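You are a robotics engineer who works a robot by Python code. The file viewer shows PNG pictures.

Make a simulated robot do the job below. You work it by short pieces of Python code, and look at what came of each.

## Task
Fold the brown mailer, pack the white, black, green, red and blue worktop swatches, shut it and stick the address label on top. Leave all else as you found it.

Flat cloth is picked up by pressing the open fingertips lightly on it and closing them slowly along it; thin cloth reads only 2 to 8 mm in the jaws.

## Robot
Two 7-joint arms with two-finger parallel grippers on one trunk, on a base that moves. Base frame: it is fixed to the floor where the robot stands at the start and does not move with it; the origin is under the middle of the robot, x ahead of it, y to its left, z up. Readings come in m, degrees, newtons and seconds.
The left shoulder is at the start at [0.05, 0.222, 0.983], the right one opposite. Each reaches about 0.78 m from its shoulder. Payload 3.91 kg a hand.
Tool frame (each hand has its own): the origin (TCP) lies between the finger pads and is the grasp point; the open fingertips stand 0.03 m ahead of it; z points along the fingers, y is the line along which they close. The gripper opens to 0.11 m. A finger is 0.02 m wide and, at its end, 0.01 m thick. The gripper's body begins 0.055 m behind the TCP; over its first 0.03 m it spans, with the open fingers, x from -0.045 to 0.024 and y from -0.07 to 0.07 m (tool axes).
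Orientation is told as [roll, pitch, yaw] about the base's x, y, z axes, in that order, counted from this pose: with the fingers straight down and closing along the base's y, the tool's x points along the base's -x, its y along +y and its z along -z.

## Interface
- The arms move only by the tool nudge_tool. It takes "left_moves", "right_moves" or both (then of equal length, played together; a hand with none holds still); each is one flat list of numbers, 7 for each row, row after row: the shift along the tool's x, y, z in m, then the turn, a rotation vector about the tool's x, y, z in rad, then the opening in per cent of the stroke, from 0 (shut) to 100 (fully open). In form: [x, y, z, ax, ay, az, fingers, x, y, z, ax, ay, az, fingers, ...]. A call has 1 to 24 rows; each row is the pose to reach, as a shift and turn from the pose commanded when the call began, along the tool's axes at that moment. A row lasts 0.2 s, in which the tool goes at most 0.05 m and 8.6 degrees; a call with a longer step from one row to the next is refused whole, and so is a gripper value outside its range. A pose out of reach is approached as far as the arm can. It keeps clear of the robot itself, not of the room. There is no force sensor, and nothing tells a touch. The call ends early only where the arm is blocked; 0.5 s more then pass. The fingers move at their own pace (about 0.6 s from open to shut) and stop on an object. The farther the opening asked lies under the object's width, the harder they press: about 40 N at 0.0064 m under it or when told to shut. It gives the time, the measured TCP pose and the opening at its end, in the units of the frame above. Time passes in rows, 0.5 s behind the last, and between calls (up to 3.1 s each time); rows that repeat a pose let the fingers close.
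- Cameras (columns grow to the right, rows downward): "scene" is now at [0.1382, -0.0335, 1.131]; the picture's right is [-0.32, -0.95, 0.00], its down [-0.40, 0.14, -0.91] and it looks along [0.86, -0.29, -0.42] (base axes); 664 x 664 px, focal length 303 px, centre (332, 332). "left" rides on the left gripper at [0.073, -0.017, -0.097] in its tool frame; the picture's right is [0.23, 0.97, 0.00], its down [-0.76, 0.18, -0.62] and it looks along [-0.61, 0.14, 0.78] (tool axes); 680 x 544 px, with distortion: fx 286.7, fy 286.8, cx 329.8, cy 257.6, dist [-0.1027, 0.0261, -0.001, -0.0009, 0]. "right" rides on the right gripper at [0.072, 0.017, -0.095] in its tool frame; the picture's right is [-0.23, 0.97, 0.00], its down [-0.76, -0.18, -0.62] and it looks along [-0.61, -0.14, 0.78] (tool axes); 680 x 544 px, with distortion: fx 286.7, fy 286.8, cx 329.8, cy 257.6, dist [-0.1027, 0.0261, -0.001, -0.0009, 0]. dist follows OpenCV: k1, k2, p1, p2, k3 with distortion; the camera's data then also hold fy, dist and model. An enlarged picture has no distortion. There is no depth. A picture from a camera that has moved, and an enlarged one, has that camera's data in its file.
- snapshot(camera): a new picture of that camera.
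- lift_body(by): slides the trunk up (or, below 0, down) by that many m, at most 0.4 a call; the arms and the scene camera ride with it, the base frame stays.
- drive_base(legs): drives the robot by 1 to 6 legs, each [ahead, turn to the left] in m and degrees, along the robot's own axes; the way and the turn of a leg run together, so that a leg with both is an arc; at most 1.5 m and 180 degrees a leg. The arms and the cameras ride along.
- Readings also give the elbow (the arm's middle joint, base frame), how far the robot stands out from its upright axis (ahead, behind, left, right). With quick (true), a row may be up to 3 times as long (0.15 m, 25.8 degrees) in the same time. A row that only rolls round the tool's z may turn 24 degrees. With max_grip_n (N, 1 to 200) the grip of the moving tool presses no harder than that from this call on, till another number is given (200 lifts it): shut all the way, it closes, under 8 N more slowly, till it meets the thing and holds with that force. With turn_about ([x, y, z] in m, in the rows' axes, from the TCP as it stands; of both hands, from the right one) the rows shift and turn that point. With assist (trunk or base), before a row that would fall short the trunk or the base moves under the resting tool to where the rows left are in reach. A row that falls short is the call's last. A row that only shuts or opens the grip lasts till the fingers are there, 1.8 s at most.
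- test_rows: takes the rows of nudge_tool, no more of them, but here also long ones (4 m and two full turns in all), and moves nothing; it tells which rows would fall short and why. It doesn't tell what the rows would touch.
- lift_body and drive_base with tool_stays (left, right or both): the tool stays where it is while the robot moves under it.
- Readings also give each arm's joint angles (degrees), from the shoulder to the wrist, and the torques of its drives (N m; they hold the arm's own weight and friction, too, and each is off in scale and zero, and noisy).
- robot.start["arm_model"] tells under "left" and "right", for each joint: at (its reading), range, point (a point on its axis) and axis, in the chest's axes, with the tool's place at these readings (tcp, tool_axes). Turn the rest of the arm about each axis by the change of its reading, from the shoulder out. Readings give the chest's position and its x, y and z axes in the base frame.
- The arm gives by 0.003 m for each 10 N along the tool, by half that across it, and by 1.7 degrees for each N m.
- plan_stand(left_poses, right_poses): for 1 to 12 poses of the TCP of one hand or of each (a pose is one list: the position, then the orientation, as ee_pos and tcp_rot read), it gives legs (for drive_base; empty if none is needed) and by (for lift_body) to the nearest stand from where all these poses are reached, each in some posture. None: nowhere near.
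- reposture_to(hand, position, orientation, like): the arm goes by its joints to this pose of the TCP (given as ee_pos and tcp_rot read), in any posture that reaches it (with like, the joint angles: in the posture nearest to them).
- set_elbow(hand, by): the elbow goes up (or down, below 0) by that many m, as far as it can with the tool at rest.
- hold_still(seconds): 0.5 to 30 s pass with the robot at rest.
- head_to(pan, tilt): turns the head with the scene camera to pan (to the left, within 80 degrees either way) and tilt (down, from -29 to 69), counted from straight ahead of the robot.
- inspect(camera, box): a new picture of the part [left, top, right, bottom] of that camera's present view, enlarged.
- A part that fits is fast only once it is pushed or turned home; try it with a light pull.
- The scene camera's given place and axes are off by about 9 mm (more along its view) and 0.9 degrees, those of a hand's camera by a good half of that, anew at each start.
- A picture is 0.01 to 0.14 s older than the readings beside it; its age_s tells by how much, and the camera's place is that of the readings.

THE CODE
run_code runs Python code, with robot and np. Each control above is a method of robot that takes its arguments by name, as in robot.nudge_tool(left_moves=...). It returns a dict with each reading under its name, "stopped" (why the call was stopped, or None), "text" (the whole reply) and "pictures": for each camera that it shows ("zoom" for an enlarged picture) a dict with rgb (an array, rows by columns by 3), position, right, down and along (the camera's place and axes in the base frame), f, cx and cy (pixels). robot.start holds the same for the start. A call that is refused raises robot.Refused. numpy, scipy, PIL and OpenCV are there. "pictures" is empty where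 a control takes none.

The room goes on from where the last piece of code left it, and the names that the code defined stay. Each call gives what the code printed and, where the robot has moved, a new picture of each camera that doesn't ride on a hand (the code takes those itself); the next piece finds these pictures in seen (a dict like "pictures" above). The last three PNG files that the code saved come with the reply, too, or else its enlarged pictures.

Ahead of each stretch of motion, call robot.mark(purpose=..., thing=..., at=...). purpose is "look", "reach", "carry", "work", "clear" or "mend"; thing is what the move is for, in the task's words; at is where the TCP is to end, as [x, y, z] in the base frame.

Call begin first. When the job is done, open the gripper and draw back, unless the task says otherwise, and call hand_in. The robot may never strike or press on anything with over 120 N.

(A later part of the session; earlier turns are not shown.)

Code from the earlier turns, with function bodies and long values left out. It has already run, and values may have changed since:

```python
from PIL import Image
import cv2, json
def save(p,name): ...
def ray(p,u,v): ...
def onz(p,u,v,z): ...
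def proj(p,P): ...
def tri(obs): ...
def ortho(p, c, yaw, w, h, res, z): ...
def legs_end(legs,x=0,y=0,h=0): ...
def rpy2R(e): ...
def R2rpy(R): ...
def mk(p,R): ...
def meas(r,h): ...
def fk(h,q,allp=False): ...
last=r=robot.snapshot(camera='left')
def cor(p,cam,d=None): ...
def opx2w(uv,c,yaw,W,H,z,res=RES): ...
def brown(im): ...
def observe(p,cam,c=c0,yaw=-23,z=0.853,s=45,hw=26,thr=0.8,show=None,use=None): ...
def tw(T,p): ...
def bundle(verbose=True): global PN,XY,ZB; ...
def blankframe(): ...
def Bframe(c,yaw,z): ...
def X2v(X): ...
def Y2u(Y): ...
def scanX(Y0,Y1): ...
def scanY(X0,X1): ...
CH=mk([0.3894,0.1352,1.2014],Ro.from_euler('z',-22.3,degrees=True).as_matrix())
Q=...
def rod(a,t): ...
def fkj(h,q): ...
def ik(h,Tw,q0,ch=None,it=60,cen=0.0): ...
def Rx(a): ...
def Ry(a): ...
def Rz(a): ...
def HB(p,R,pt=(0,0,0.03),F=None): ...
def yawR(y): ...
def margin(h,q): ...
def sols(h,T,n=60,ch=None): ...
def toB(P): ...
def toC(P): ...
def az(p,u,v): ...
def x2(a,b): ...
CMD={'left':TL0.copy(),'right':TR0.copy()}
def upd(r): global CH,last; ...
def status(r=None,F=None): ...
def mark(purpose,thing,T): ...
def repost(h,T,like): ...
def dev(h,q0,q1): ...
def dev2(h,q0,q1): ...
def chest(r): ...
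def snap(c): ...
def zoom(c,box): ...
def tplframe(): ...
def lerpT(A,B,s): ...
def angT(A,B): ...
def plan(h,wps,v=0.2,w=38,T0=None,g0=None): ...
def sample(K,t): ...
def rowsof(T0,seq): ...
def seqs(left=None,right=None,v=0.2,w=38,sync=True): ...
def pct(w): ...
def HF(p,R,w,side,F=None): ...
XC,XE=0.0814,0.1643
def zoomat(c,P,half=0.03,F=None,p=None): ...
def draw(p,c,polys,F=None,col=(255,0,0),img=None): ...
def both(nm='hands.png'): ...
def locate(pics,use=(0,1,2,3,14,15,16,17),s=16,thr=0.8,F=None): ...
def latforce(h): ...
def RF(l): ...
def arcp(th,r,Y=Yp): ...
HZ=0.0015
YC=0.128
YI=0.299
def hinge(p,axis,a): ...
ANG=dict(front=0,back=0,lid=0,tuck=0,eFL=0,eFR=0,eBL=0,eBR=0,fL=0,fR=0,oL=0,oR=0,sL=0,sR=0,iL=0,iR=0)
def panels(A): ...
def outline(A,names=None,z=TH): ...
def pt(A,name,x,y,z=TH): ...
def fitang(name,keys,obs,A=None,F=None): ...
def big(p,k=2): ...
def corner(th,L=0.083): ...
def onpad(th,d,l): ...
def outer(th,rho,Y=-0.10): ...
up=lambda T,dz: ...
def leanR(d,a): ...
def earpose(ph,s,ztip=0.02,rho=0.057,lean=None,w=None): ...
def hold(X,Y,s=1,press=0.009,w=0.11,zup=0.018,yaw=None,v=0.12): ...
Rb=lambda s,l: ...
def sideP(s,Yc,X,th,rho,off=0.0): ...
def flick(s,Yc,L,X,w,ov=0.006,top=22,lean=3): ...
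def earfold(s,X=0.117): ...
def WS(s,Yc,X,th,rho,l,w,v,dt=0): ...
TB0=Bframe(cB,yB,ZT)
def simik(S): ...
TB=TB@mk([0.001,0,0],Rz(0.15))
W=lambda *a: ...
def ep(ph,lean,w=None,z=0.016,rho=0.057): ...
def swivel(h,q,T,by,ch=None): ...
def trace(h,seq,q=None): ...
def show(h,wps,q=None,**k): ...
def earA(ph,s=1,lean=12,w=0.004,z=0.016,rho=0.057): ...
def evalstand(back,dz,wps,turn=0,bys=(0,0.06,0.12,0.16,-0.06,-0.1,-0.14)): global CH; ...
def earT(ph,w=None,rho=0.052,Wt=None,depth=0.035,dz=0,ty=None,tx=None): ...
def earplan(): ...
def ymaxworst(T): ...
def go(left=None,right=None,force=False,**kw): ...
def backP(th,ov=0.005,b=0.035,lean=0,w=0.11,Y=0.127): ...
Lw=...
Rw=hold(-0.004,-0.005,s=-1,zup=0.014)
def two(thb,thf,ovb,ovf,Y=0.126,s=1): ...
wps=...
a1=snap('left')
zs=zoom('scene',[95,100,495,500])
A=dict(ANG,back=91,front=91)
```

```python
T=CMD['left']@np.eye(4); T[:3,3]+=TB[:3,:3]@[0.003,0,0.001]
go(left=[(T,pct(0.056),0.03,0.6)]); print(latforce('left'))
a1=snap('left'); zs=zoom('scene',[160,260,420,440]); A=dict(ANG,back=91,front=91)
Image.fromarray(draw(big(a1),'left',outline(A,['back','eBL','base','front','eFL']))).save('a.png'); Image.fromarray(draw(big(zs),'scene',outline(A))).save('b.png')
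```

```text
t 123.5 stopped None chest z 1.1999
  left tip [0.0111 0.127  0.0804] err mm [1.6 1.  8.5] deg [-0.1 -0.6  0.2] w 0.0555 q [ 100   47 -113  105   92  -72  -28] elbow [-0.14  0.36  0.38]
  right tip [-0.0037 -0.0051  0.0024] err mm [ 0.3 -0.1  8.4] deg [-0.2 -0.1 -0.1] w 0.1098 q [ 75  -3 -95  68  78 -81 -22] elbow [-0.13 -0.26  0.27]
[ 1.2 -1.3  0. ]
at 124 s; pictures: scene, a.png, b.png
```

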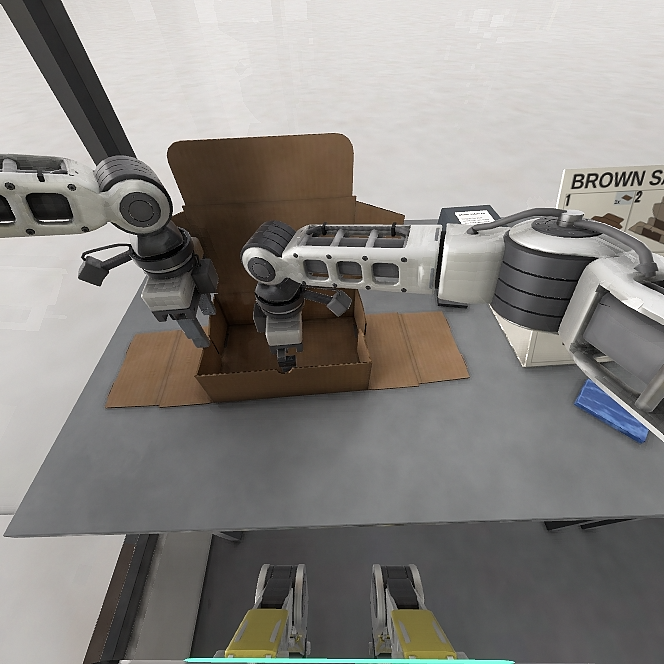

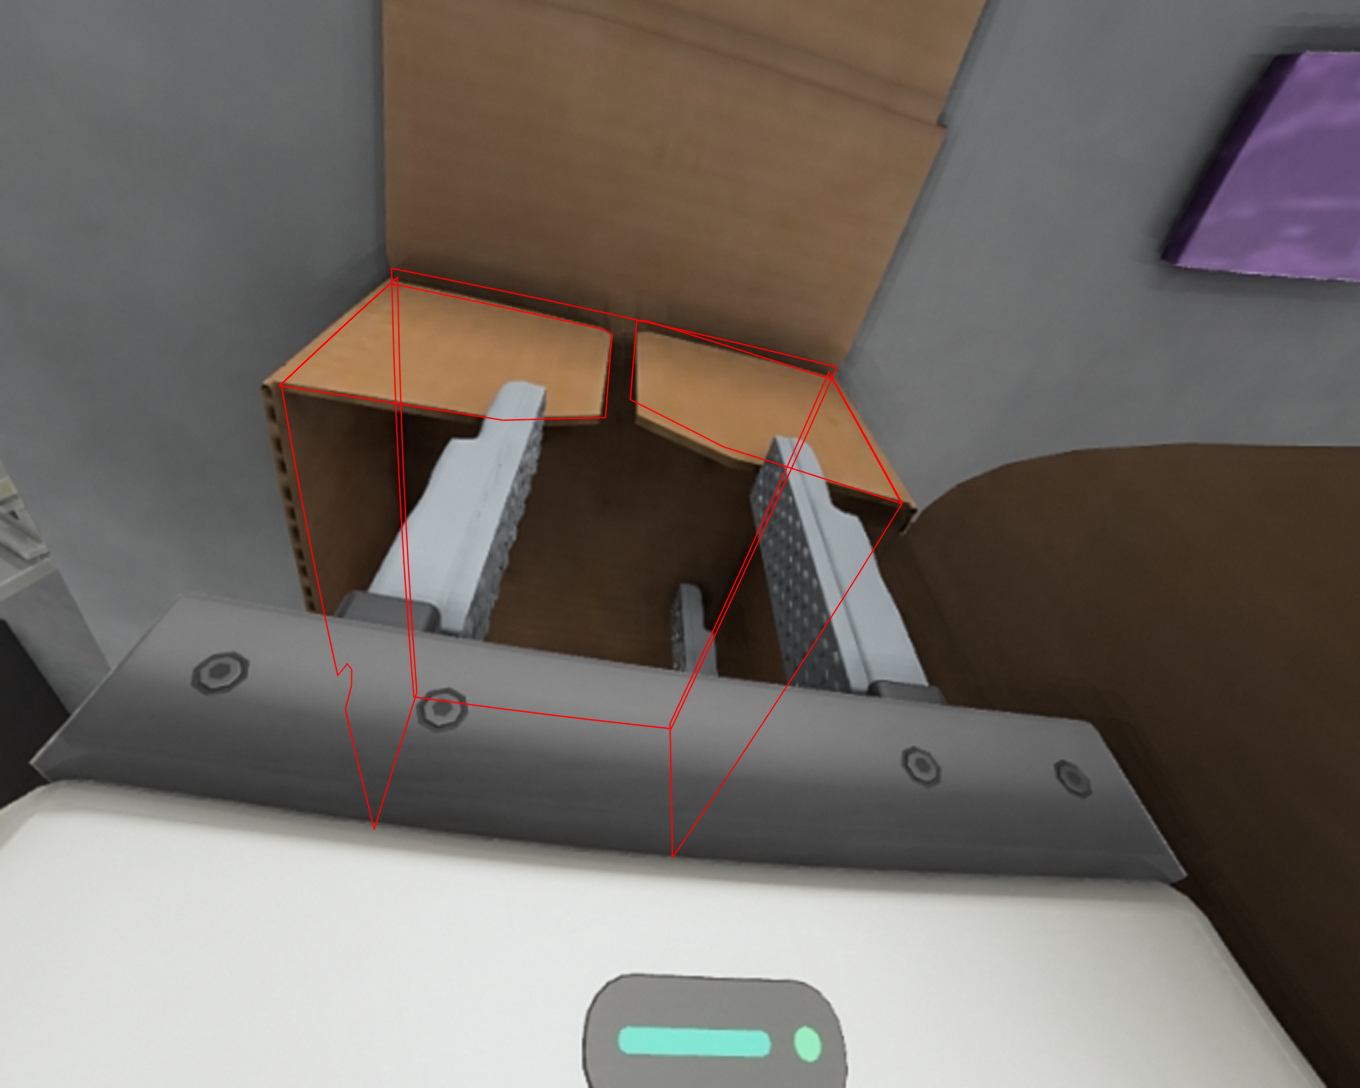

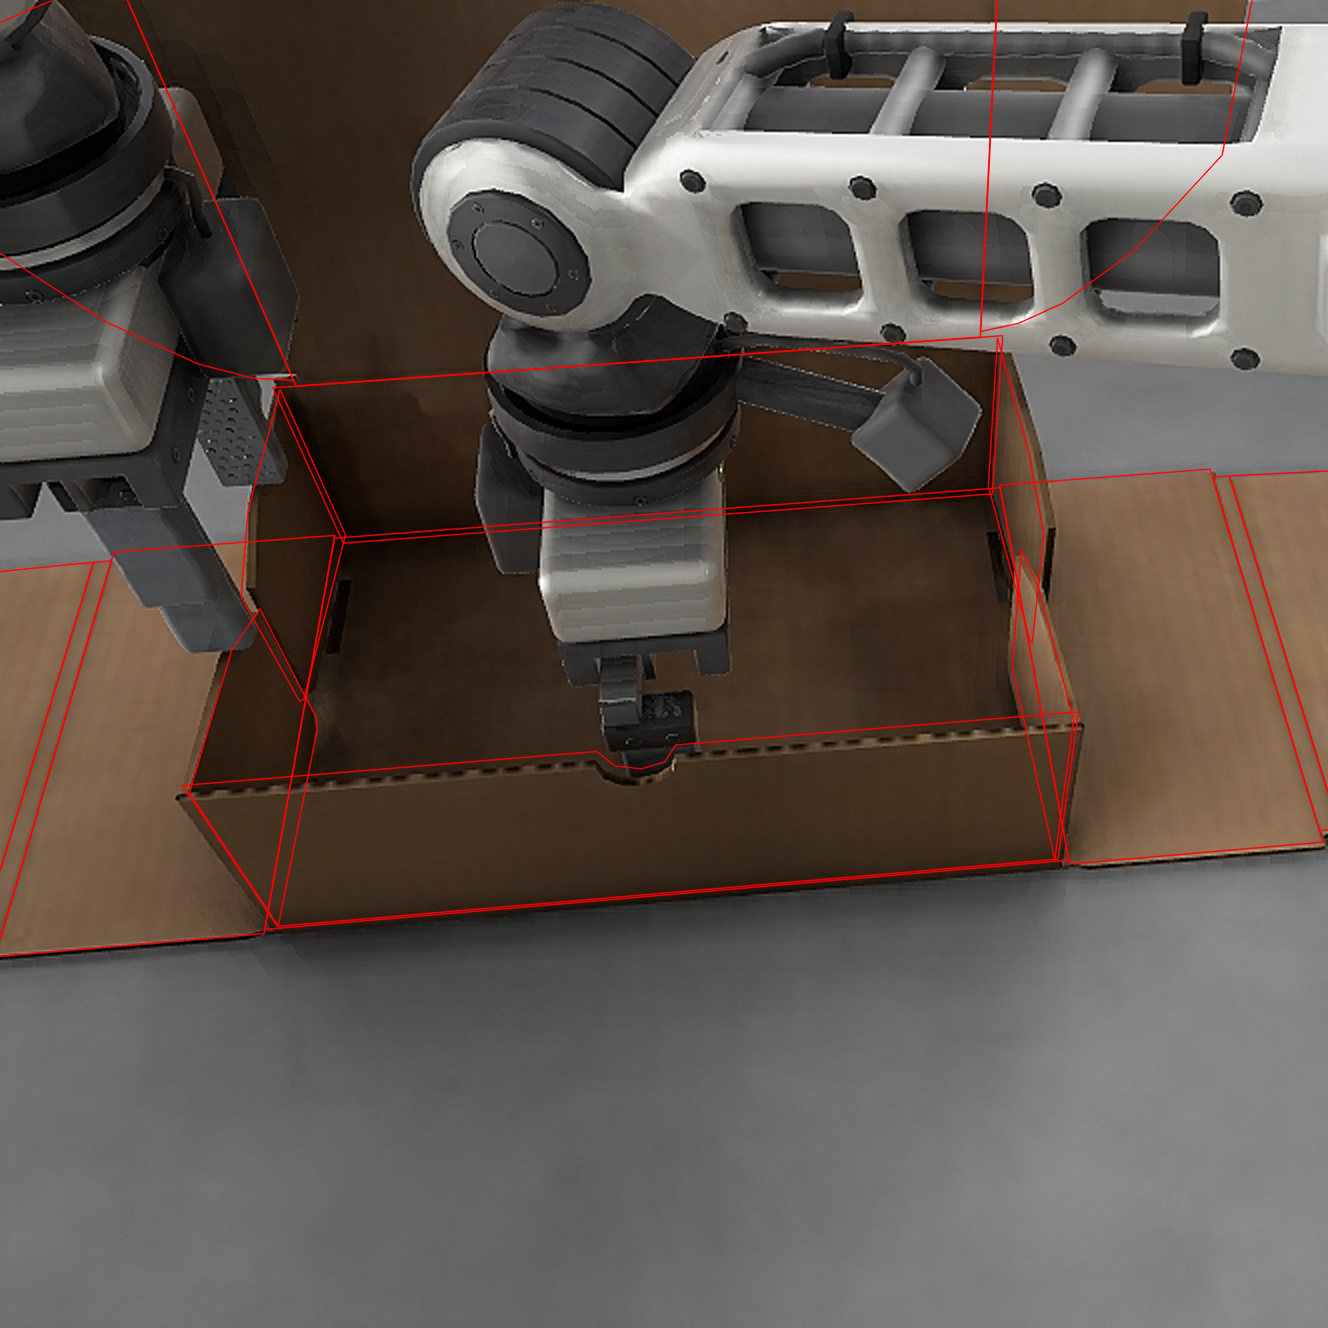

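```python
ANG.update(front=89.5,back=89.5,eBR=83)
CARD=np.array([[0.0067,-0.391,0.0],[0.1596,-0.3811,0.266],[0.1872,-0.8003,0.265],[0.0466,-0.8165,0.0]])
uu,vv=np.meshgrid(np.linspace(0,1,25),np.linspace(0,1,40)); uu=uu.ravel()[:,None]; vv=vv.ravel()[:,None]
CARDP=tw(TB0,(CARD[0]*(1-uu)+CARD[1]*uu)*(1-vv)+(CARD[3]*(1-uu)+CARD[2]*uu)*vv)
def boxd(P,lo,hi): return np.linalg.norm(np.maximum(np.maximum(np.array(lo)-P,P-np.array(hi)),0),axis=1)
def segd(P,a,b):
    t=np.clip((P-a)@(b-a)/((b-a)@(b-a)),0,1); return np.linalg.norm(P-a-t[:,None]*(b-a),axis=1)
def handd(h,T,g,P):
    L=tw(np.linalg.inv(T),P); w=g*0.0011/2; sy=-0.017 if h=='left' else 0.017
    d=dict(fing=min(boxd(L,[-.011,w,-.055],[.011,w+.016,.03]).min(),boxd(L,[-.011,-w-.016,-.055],[.011,-w,.03]).min()),
      body=min(boxd(L,[-.025,-.073,-.125],[.025,.073,-.055]).min(),boxd(L,[-.047,-.03,-.13],[0,.03,-.065]).min()),
      cam=segd(L,np.array([.08,sy,-.105]),np.array([.03,sy*.4,-.15])).min()-0.022, wrist=segd(L,np.array([0,0,-.13]),np.array([0,0,-.19])).min()-0.05)
    return d
def clear(h,wps,P=None,q=None,**k):
    P=CARDP if P is None else P; S,n=seqs(**{h:wps},**k); q=Q[h].copy() if q is None else q; best={}
    for T,g in S[h]:
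        q,e=ik(h,T,q,cen=0.03); J=tw(CH,fkj(h,q)[2]); d=handd(h,T,g,P); d['fore']=segd(P,J[3],J[5]).min()-0.05; d['upper']=segd(P,J[1],J[3]).min()-0.06
        for k_ in d: best[k_]=min(best.get(k_,9),d[k_])
    print(h,{k_:round(float(v),3) for k_,v in best.items()})
wS=0.05; LS=YI-YC
Rw=[(up(CMD['right'],0.05),pct(0.08),0.12),(HB([-0.012,-0.02,0.105],yawR(90)),pct(0.06),0.15),(HB([-0.025,-0.15,0.115],yawR(60)),pct(wS),0.22),(HB([-0.015,-0.25,0.08],yawR(15)),None,0.22),(HF([0,-0.307,0.03],Rb(-1,3),wS,-1),None,0.2)]
clear('right',Rw+[WS(-1,YC,0,10,0.16,20,wS,0.1)])
mark('reach','brown mailer (right side wall)',Rw[-1][0])
go(right=Rw)
b1=snap('right'); zs=zoom('scene',[160,260,500,440])
Image.fromarray(draw(big(b1),'right',outline(ANG))).save('a.png'); Image.fromarray(draw(big(zs),'scene',outline(ANG))).save('b.png')
```

```text
right {'fing': 0.07, 'body': 0.018, 'cam': 0.088, 'wrist': 0.039, 'fore': 0.041, 'upper': 0.163}
t 127.5 stopped None chest z 1.2002
  left tip [0.0117 0.126  0.0792] err mm [ 2.3 -0.   7.3] deg [-0.1 -0.7  0.4] w 0.0555 q [ 100   47 -113  105   91  -72  -28] elbow [-0.14  0.36  0.38]
  right tip [ 0.0012 -0.2822  0.0313] err mm [ 1.2 -0.1 -0. ] deg [-0.1 -0.   0. ] w 0.0498 q [ 74  44 -87  94  80 -81  45] elbow [-0.21 -0.48  0.29]
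at 128 s; pictures: scene, a.png, b.png
```

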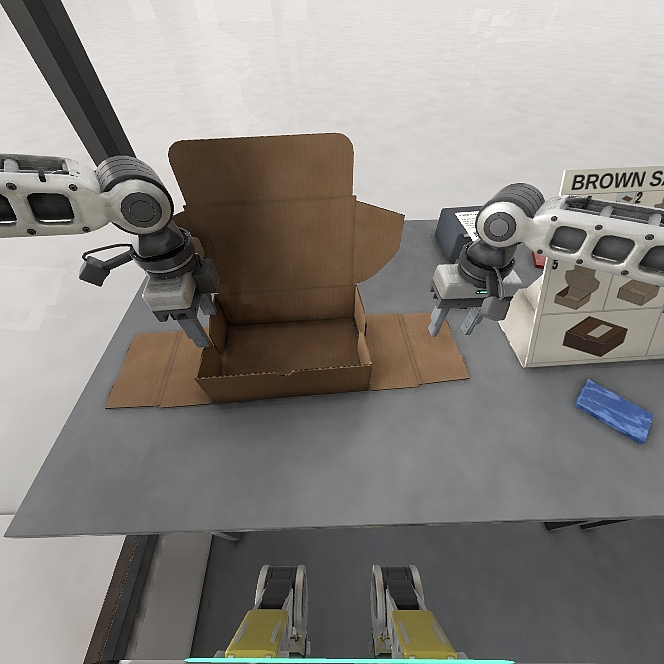

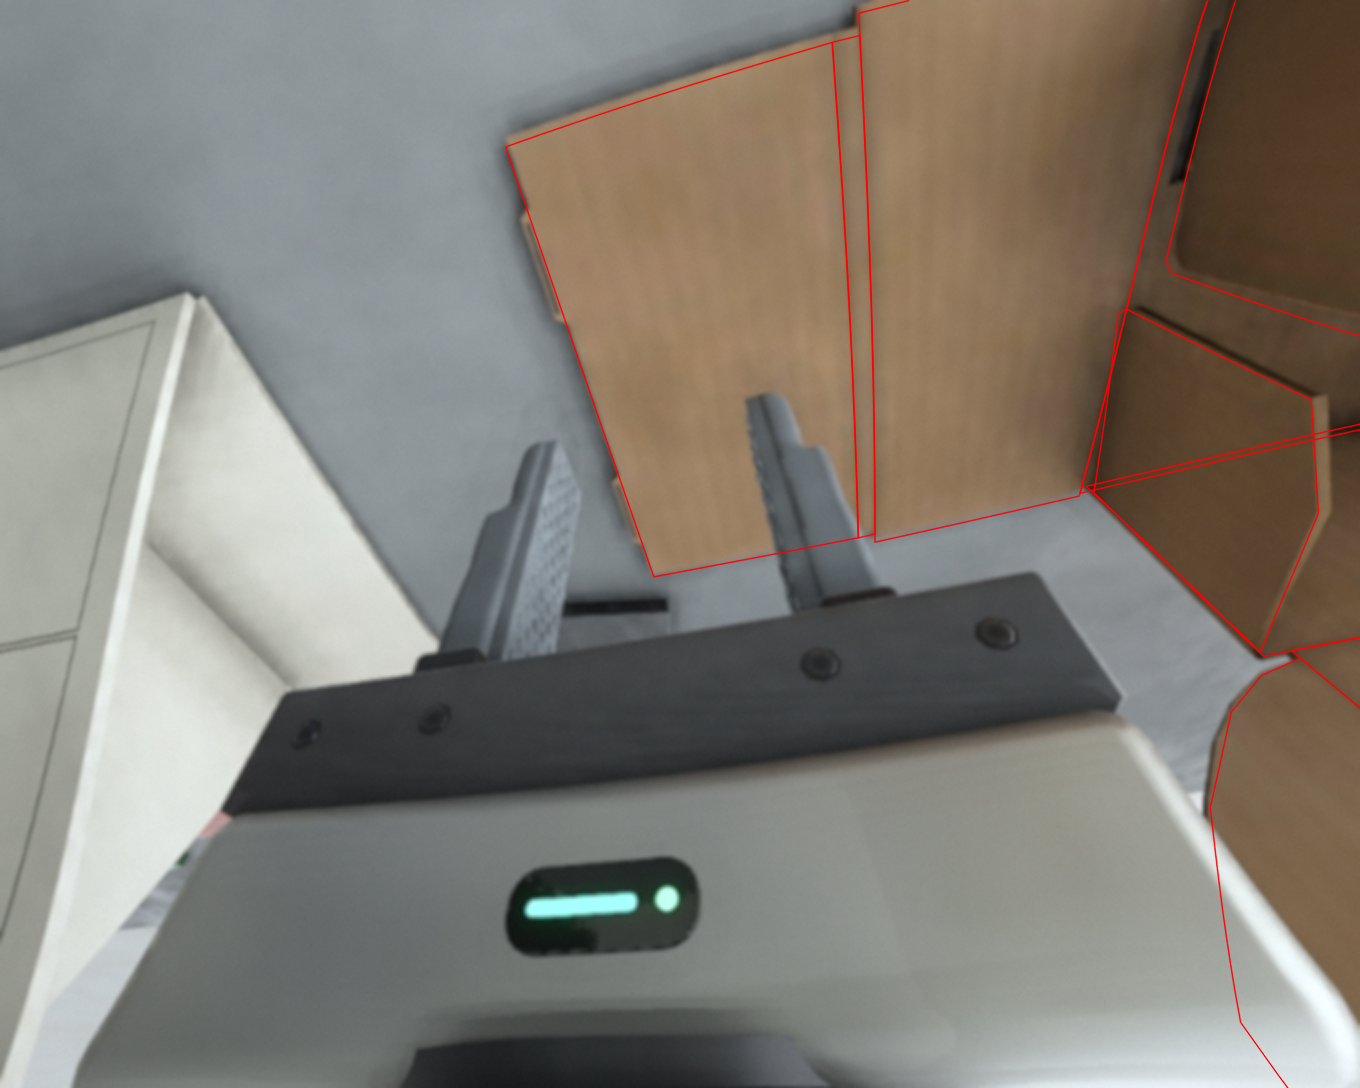

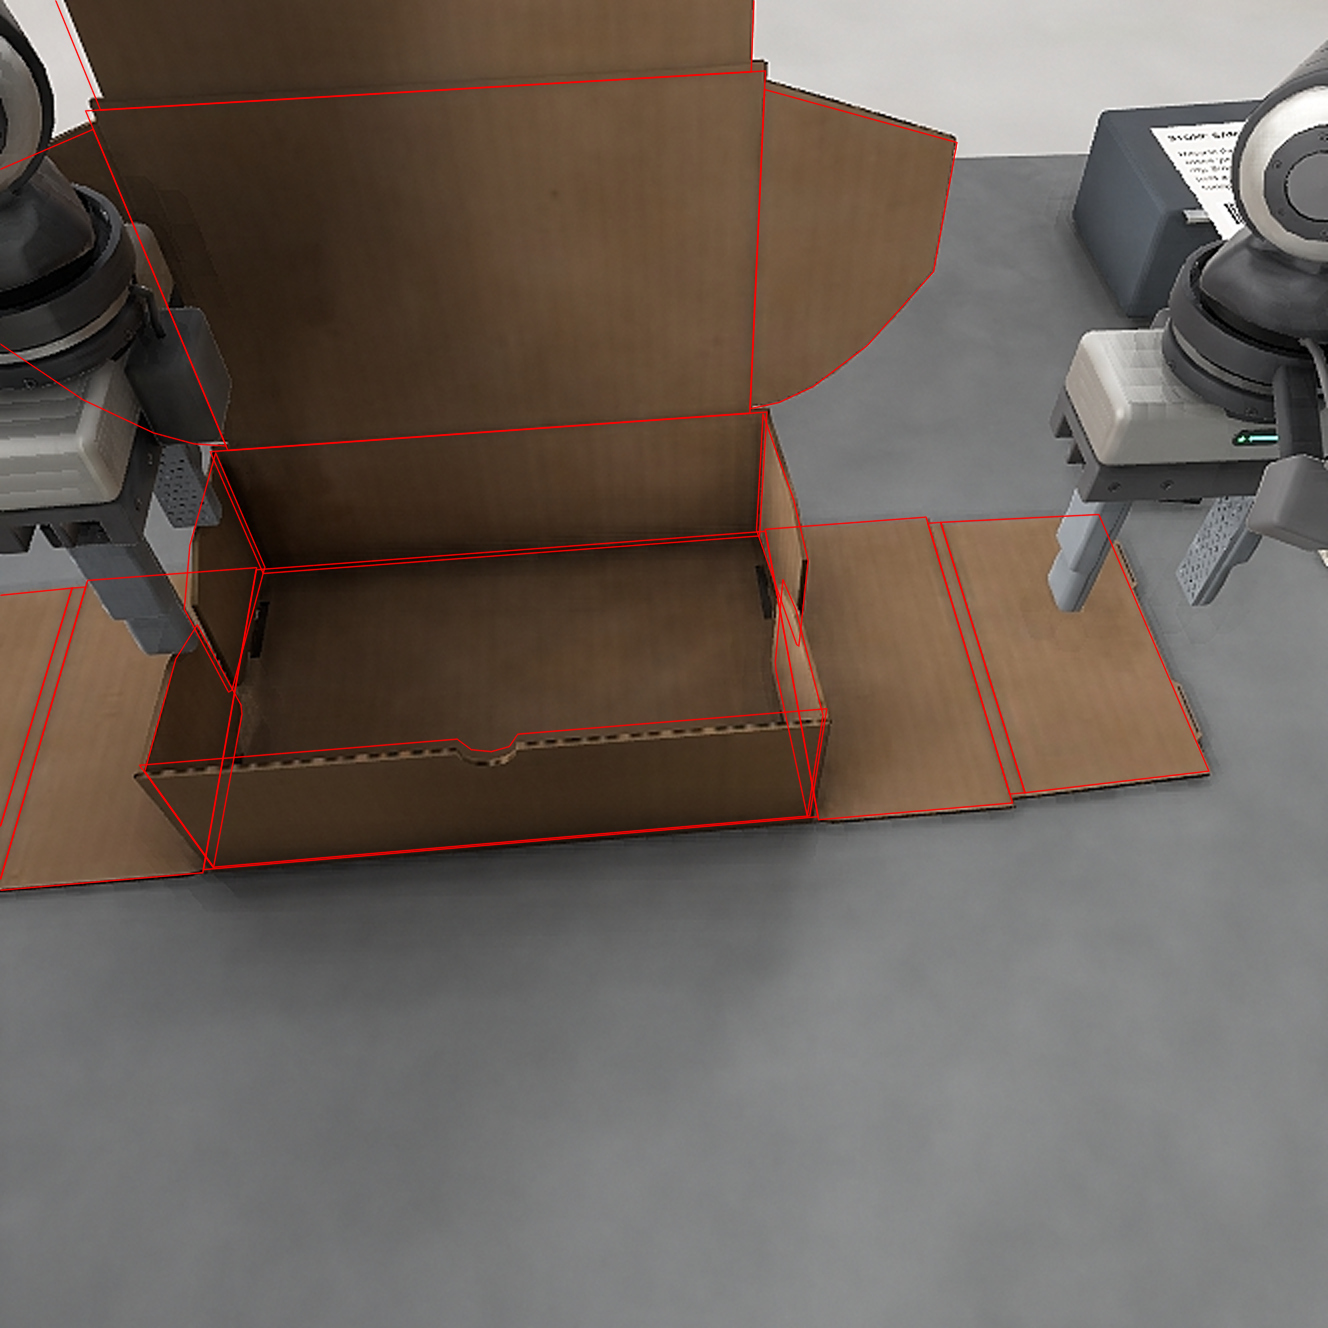

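```python
a,b=flick(-1,YC,LS,0.0,wS,ov=0.005,top=4)
W=lambda *a:WS(-1,YC,0.0,*a)
b=b[:2]+[W(t,rho,3,wS,v) for t,rho,v in((1.5,0.166,0.03),(5,0.1655,0.04),(10,0.1645,0.05),(15,0.1635,0.05),(20,0.1625,0.05))]
mark('work','brown mailer (right side wall)',b[-1][0])
go(right=a+b); print(latforce('right'))
b1=snap('right'); zs=zoom('scene',[320,260,500,420]); A=dict(ANG,oR=14,sR=6,iR=6)
Image.fromarray(draw(big(b1),'right',outline(A))).save('a.png'); Image.fromarray(draw(big(zs),'scene',outline(A))).save('b.png')
```

```text
t 130.1 stopped None chest z 1.203
  left tip [0.012  0.1258 0.0792] err mm [ 2.5 -0.2  7.3] deg [-0.2 -0.7  0.1] w 0.0555 q [ 100   47 -113  105   91  -72  -28] elbow [-0.14  0.36  0.38]
  right tip [-0.001  -0.2559  0.0571] err mm [-1.   0.4  0.1] deg [-0.2 -0.   0. ] w 0.0498 q [ 77  42 -86  96  81 -84  49] elbow [-0.2  -0.47  0.3 ]
[-1.1  0.7  0. ]
at 130 s; pictures: scene, a.png, b.png
```

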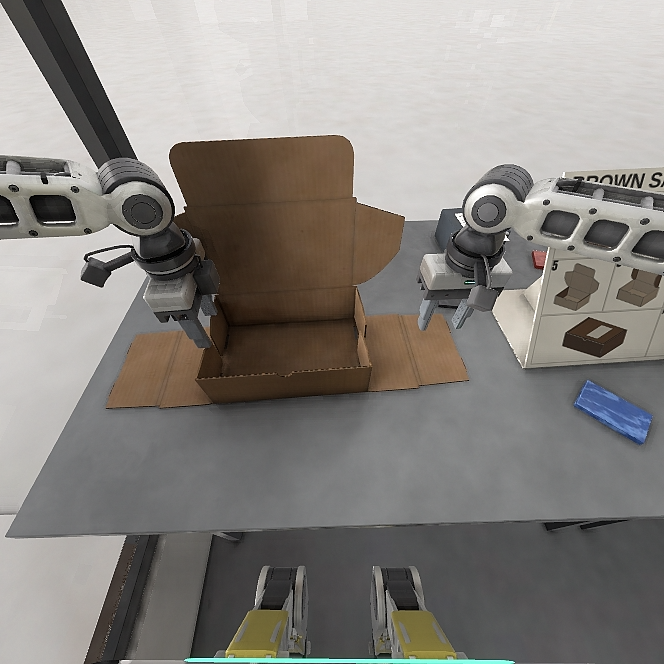

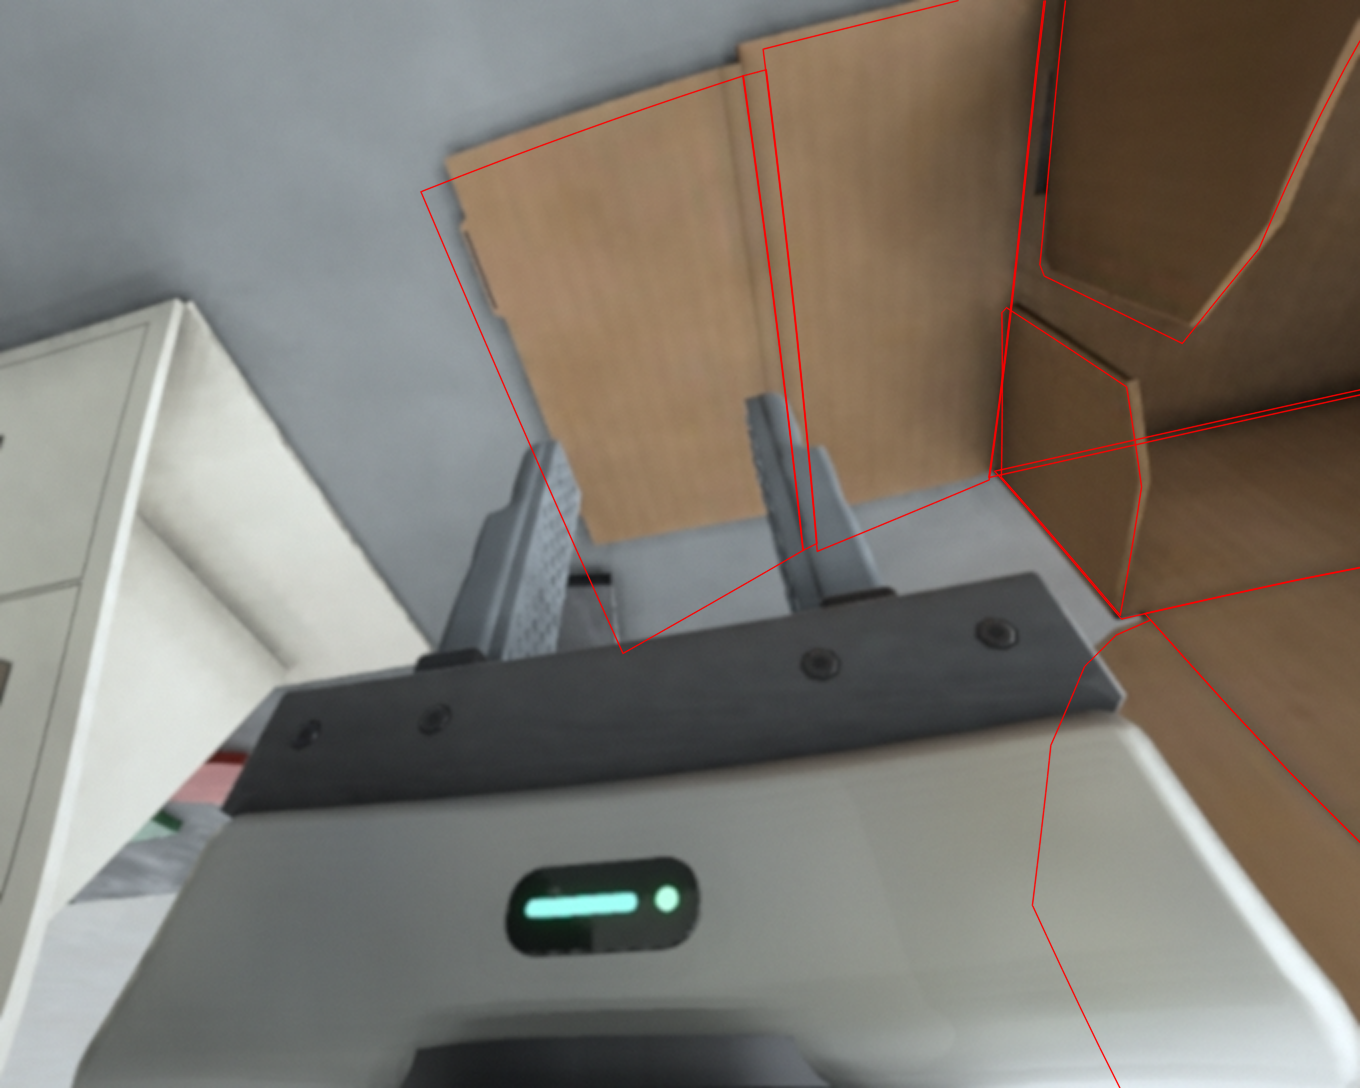

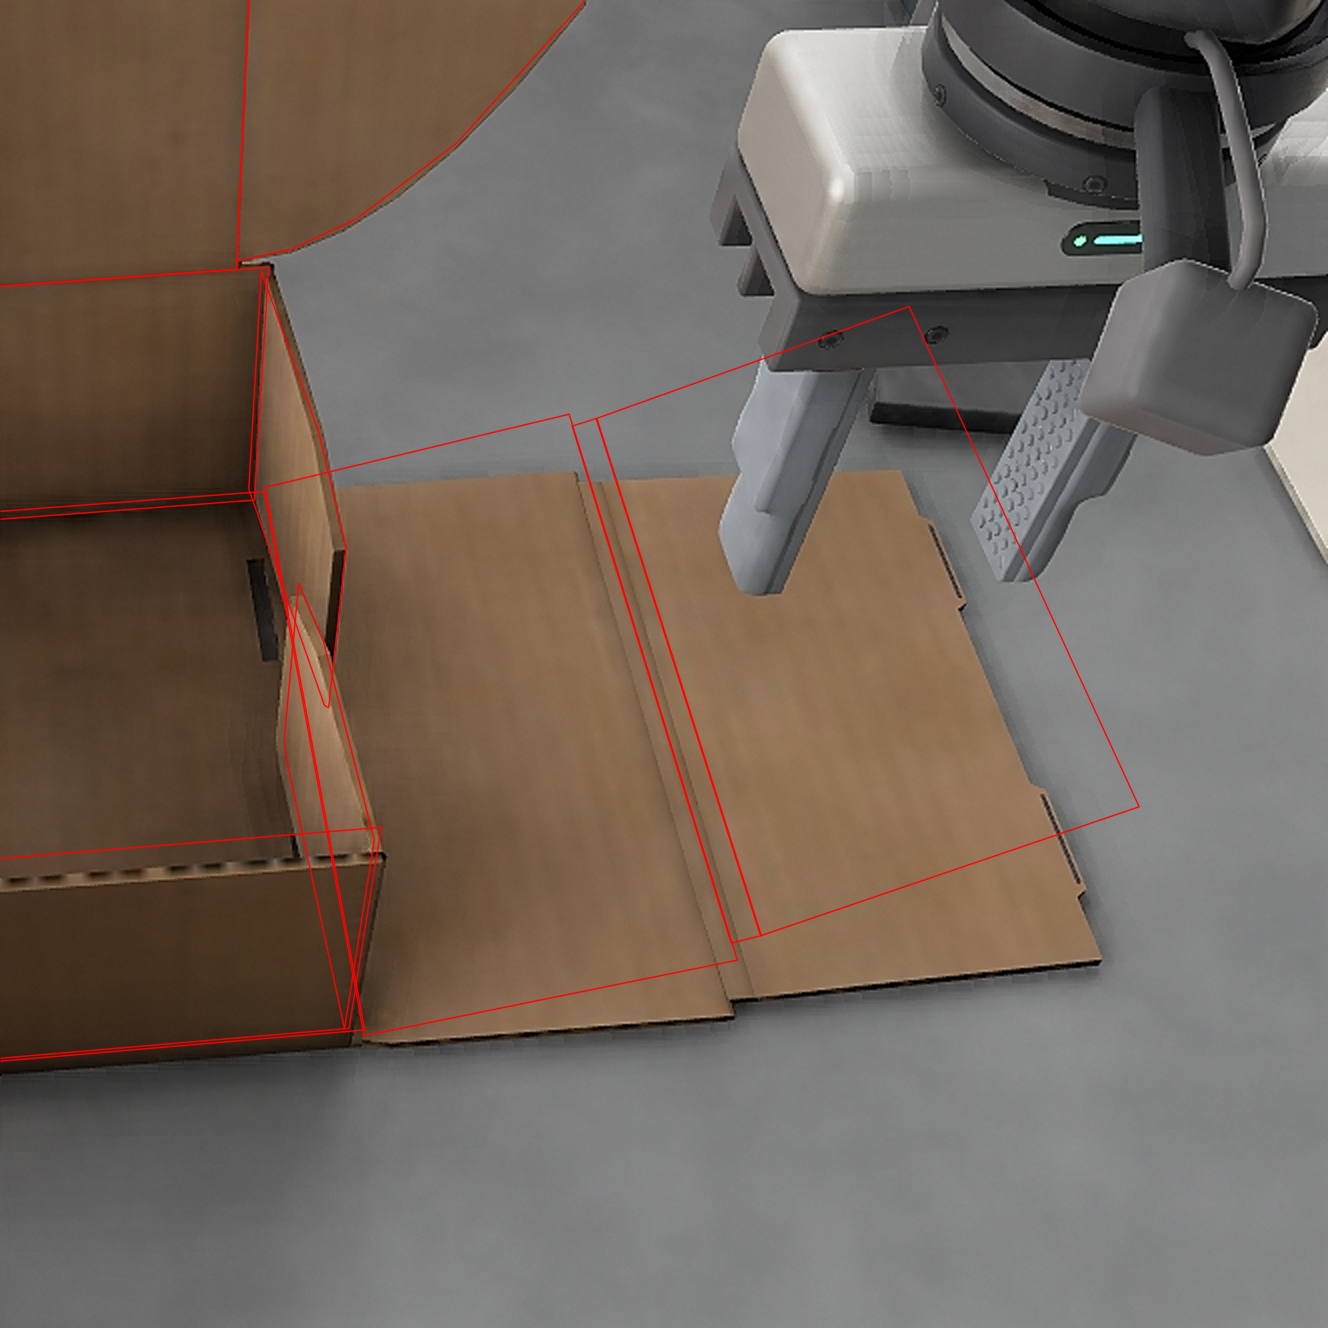

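```python
z1=zoomat('scene',[-0.075,-0.295,0.003],0.03); z2=zoomat('right',[-0.075,-0.295,0.003],0.025); z3=zoomat('scene',[-0.082,-0.21,0.003],0.03); z4=zoomat('right',[-0.078,-0.21,0.003],0.025)
ol=outline(ANG,['oR','sR','iR'])
Image.fromarray(np.hstack([draw(z1,'scene',ol)[60:604],draw(z2,'right',ol)[:544]])).save('a.png'); Image.fromarray(np.hstack([draw(z3,'scene',ol)[60:604],draw(z4,'right',ol)[:544]])).save('b.png')
```

```text
at 130 s; pictures: a.png, b.png
```

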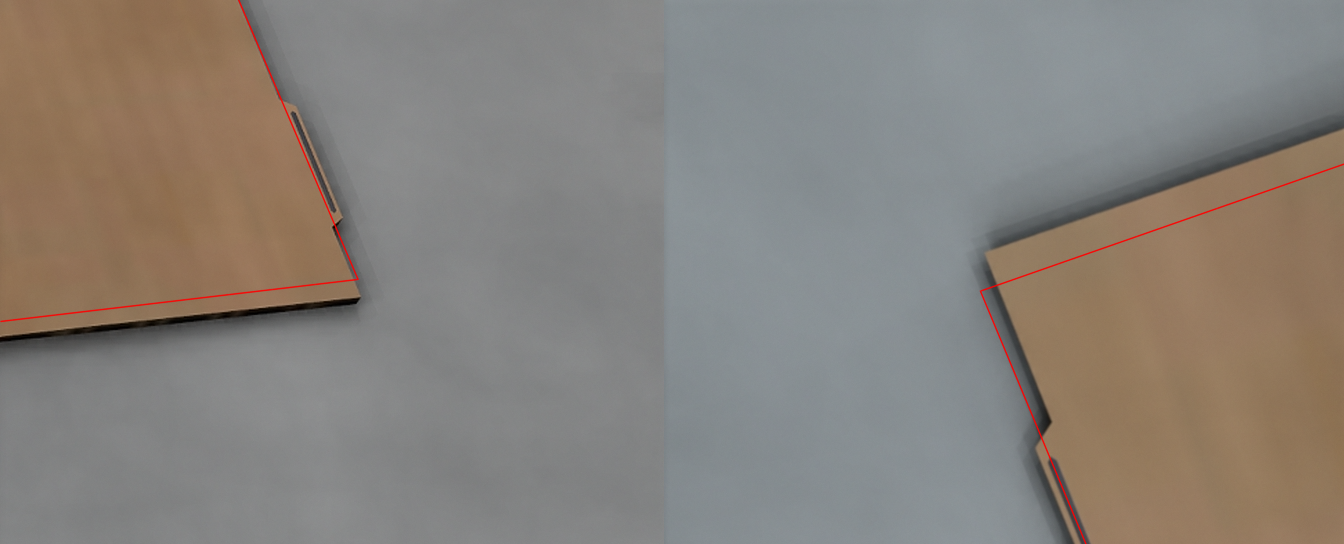

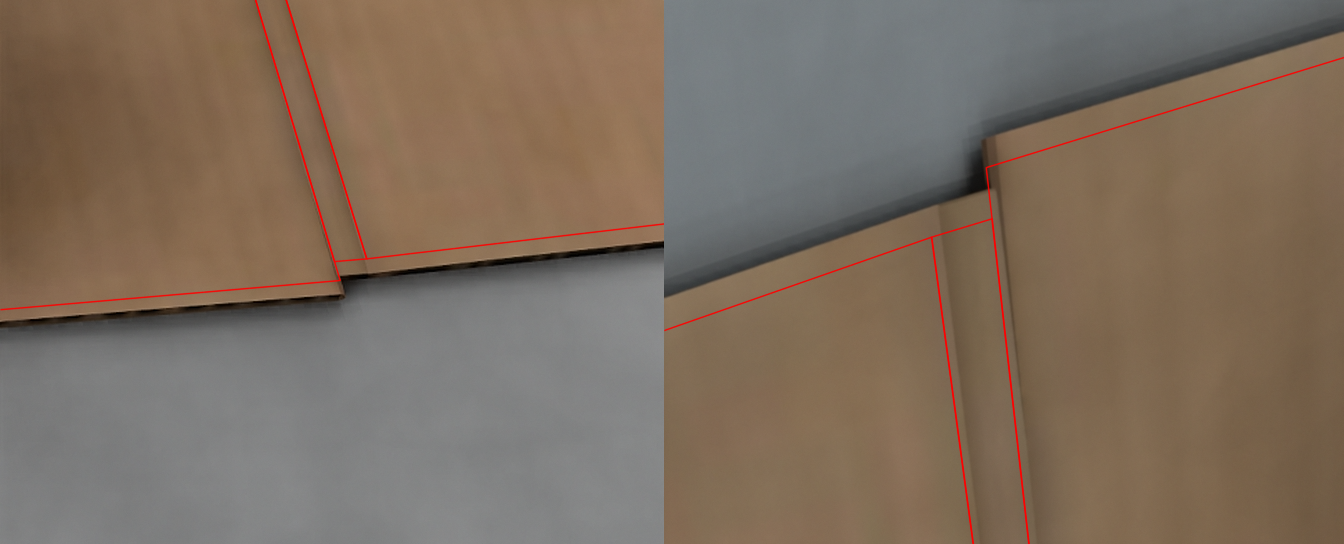

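```python
TB=TB@mk([-0.0012,0.001,0],Rz(-0.35))
W=lambda *a:WS(-1,YC,0.0,*a)
a,b=flick(-1,YC,LS,0.0,wS,ov=0.007,top=4)
mark('mend','brown mailer (right side wall)',b[1][0])
go(right=[(HF([0,-0.305,0.035],Rb(-1,3),wS,-1),None,0.12)]+a+b[:2]); print(latforce('right'),latforce('left'))
ims=[zoomat('right',[0,-0.298,0.003],0.02)['rgb'][:544]]
mark('work','brown mailer (right side wall)',W(8,0.164,3,wS,0.03)[0])
go(right=[W(t,0.164,3,wS,0.025) for t in(1.5,4)]); print(latforce('right'),latforce('left'))
ims.append(zoomat('right',[0,-0.298,0.013],0.02)['rgb'][:544])
Image.fromarray(np.hstack(ims)).save('a.png')
zs=zoom('scene',[320,260,500,420]); Image.fromarray(draw(big(zs),'scene',outline(ANG))).save('b.png')
```

```text
t 131.7 stopped None chest z 1.2025
  left tip [0.0126 0.1247 0.0792] err mm [ 2.7 -0.3  7.3] deg [ 0.  -0.7  0.4] w 0.0555 q [ 100   47 -113  105   91  -72  -28] elbow [-0.14  0.35  0.38]
  right tip [-0.0002 -0.2739  0.0021] err mm [-0.2 -6.9  0.6] deg [-0.7 -0.1 -0.2] w 0.0502 q [ 72  42 -90  93  78 -77  47] elbow [-0.21 -0.47  0.28]
[-0.1  8.2  0.3] [ 0.9 -1.   0. ]
t 132.8 stopped None chest z 1.2024
  left tip [0.0125 0.1247 0.0796] err mm [ 2.6 -0.4  7.7] deg [ 0.  -0.7  0.4] w 0.0555 q [ 100   47 -113  105   91  -72  -28] elbow [-0.14  0.36  0.38]
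  right tip [-0.0008 -0.2699  0.0098] err mm [-0.8 -3.1 -3. ] deg [-0.8  0.  -0.2] w 0.0502 q [ 73  42 -89  94  78 -79  48] elbow [-0.2  -0.48  0.28]
[0.1 6.6 0.2] [-0.2 -0.7 -0. ]
at 133 s; pictures: scene, a.png, b.png
```

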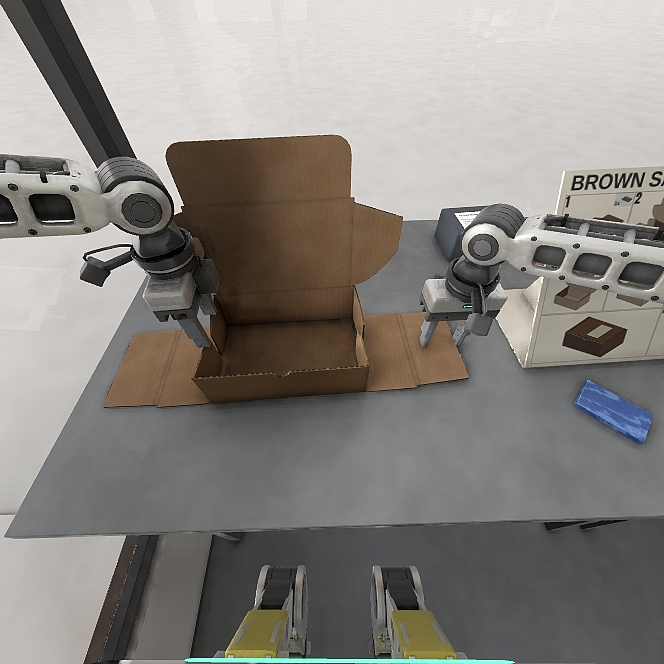

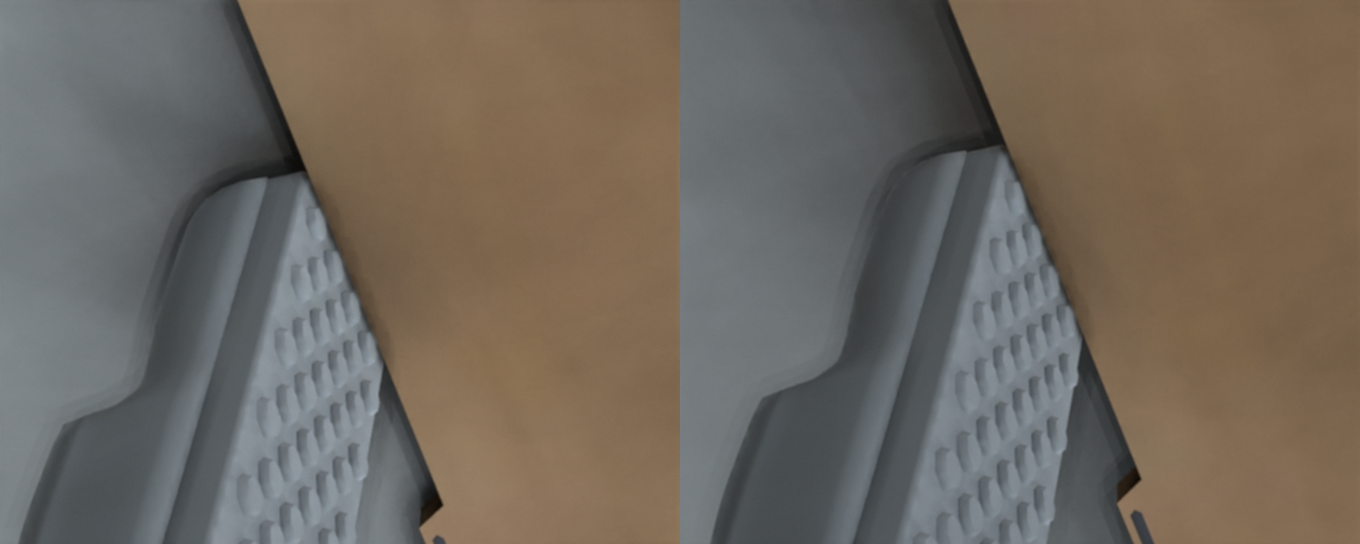

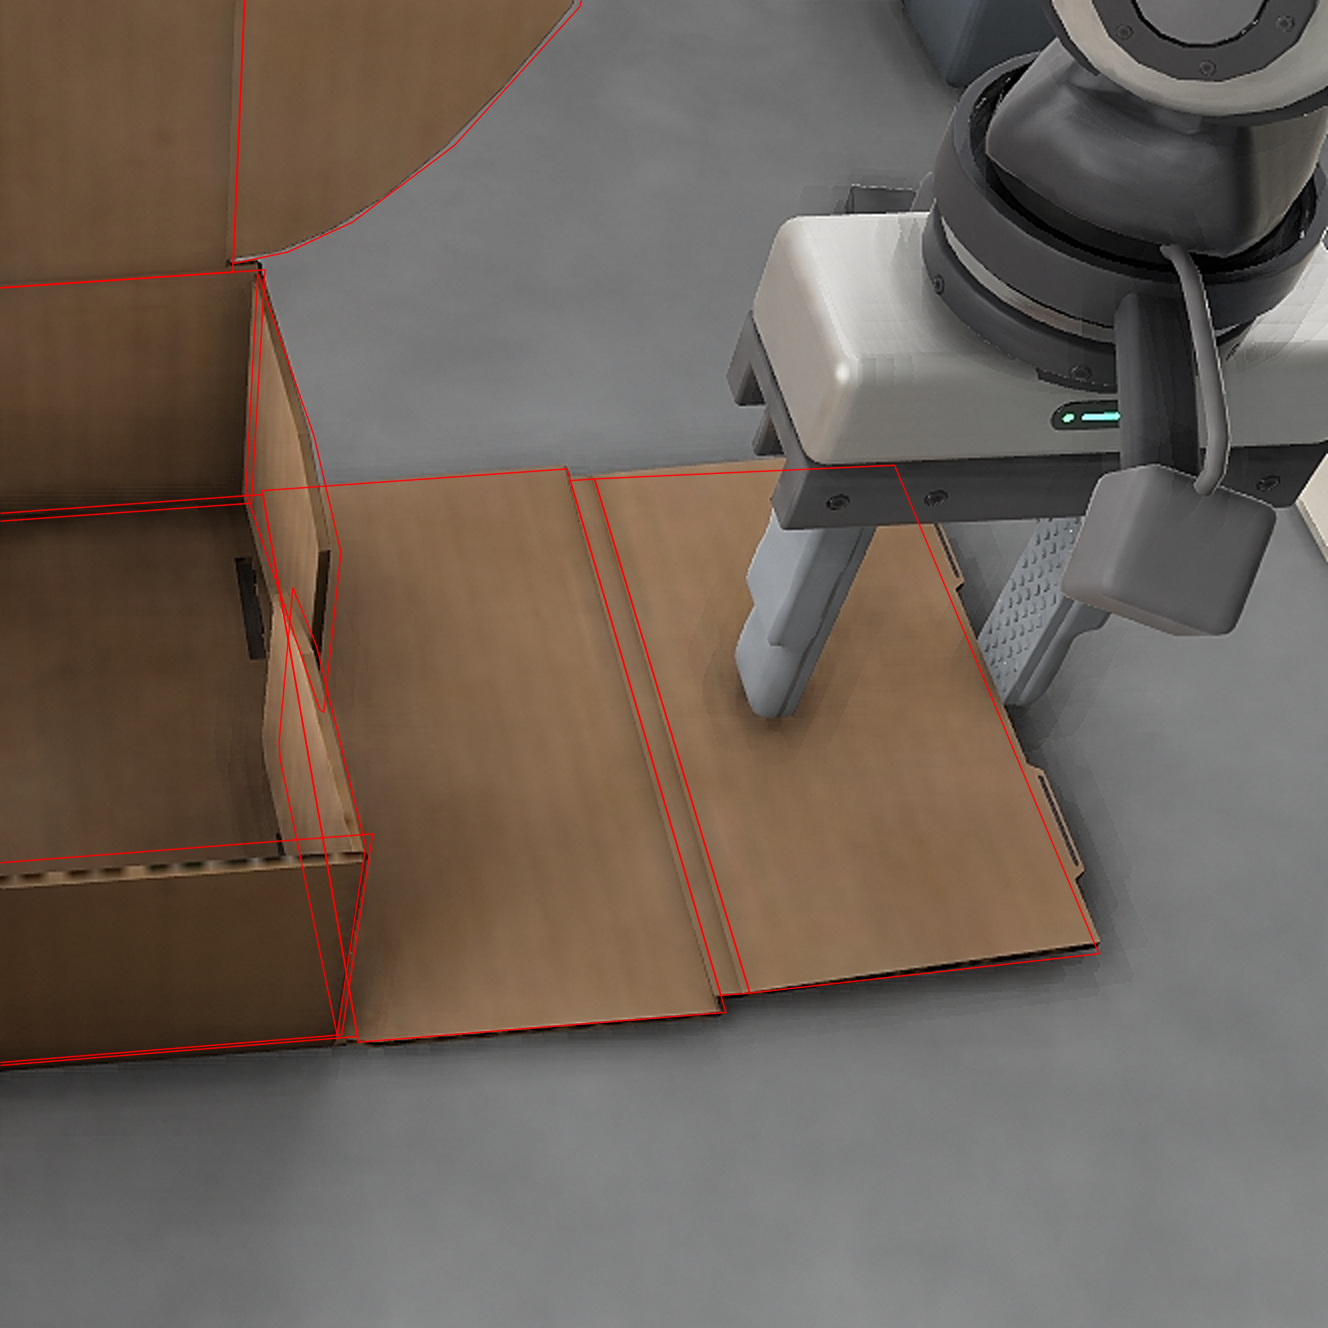

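```python
rho=0.164; ims=[]
for th in(8,12,16,20):
    rho-=0.0008
    go(right=[W(th,rho,3,wS,0.04)],quiet=True); F=latforce('right'); er=TB[:3,:3].T@(meas(last,'right')[:3,3]-CMD['right'][:3,3])
    print(th,round(rho,4),F,(er*1000).round(1))
    zs=zoom('scene',[340,270,490,410]); ims.append(zs['rgb'])
    if F[1]<1.8: break
    rho-=np.clip((6.5-F[1])/1300,-0.001,0.003)
status()
Image.fromarray(np.hstack([cv2.resize(i,(440,440),interpolation=cv2.INTER_AREA) for i in ims])).save('a.png')
b1=snap('right'); Image.fromarray(big(b1)['rgb']).save('b.png')
```

```text
8 0.1632 [0.7 7.  0.3] [ 0.1 -4.1 -2.5]
12 0.1628 [-1.   6.8  0.2] [-1.1 -3.4 -1.5]
16 0.1622 [-0.9  1.   0. ] [1.1 1.7 0.5]
t 135.3 stopped None chest z 1.2017
  left tip [0.0126 0.1247 0.0795] err mm [ 2.7 -0.4  7.6] deg [-0.1 -0.7  0.3] w 0.0555 q [ 100   47 -113  105   91  -72  -28] elbow [-0.14  0.36  0.38]
  right tip [ 0.0012 -0.2578  0.0466] err mm [1.2 1.6 0.5] deg [-0.2 -0.1 -0. ] w 0.0498 q [ 76  42 -87  96  80 -82  50] elbow [-0.2  -0.47  0.29]
at 135 s; pictures: scene, a.png, b.png
```

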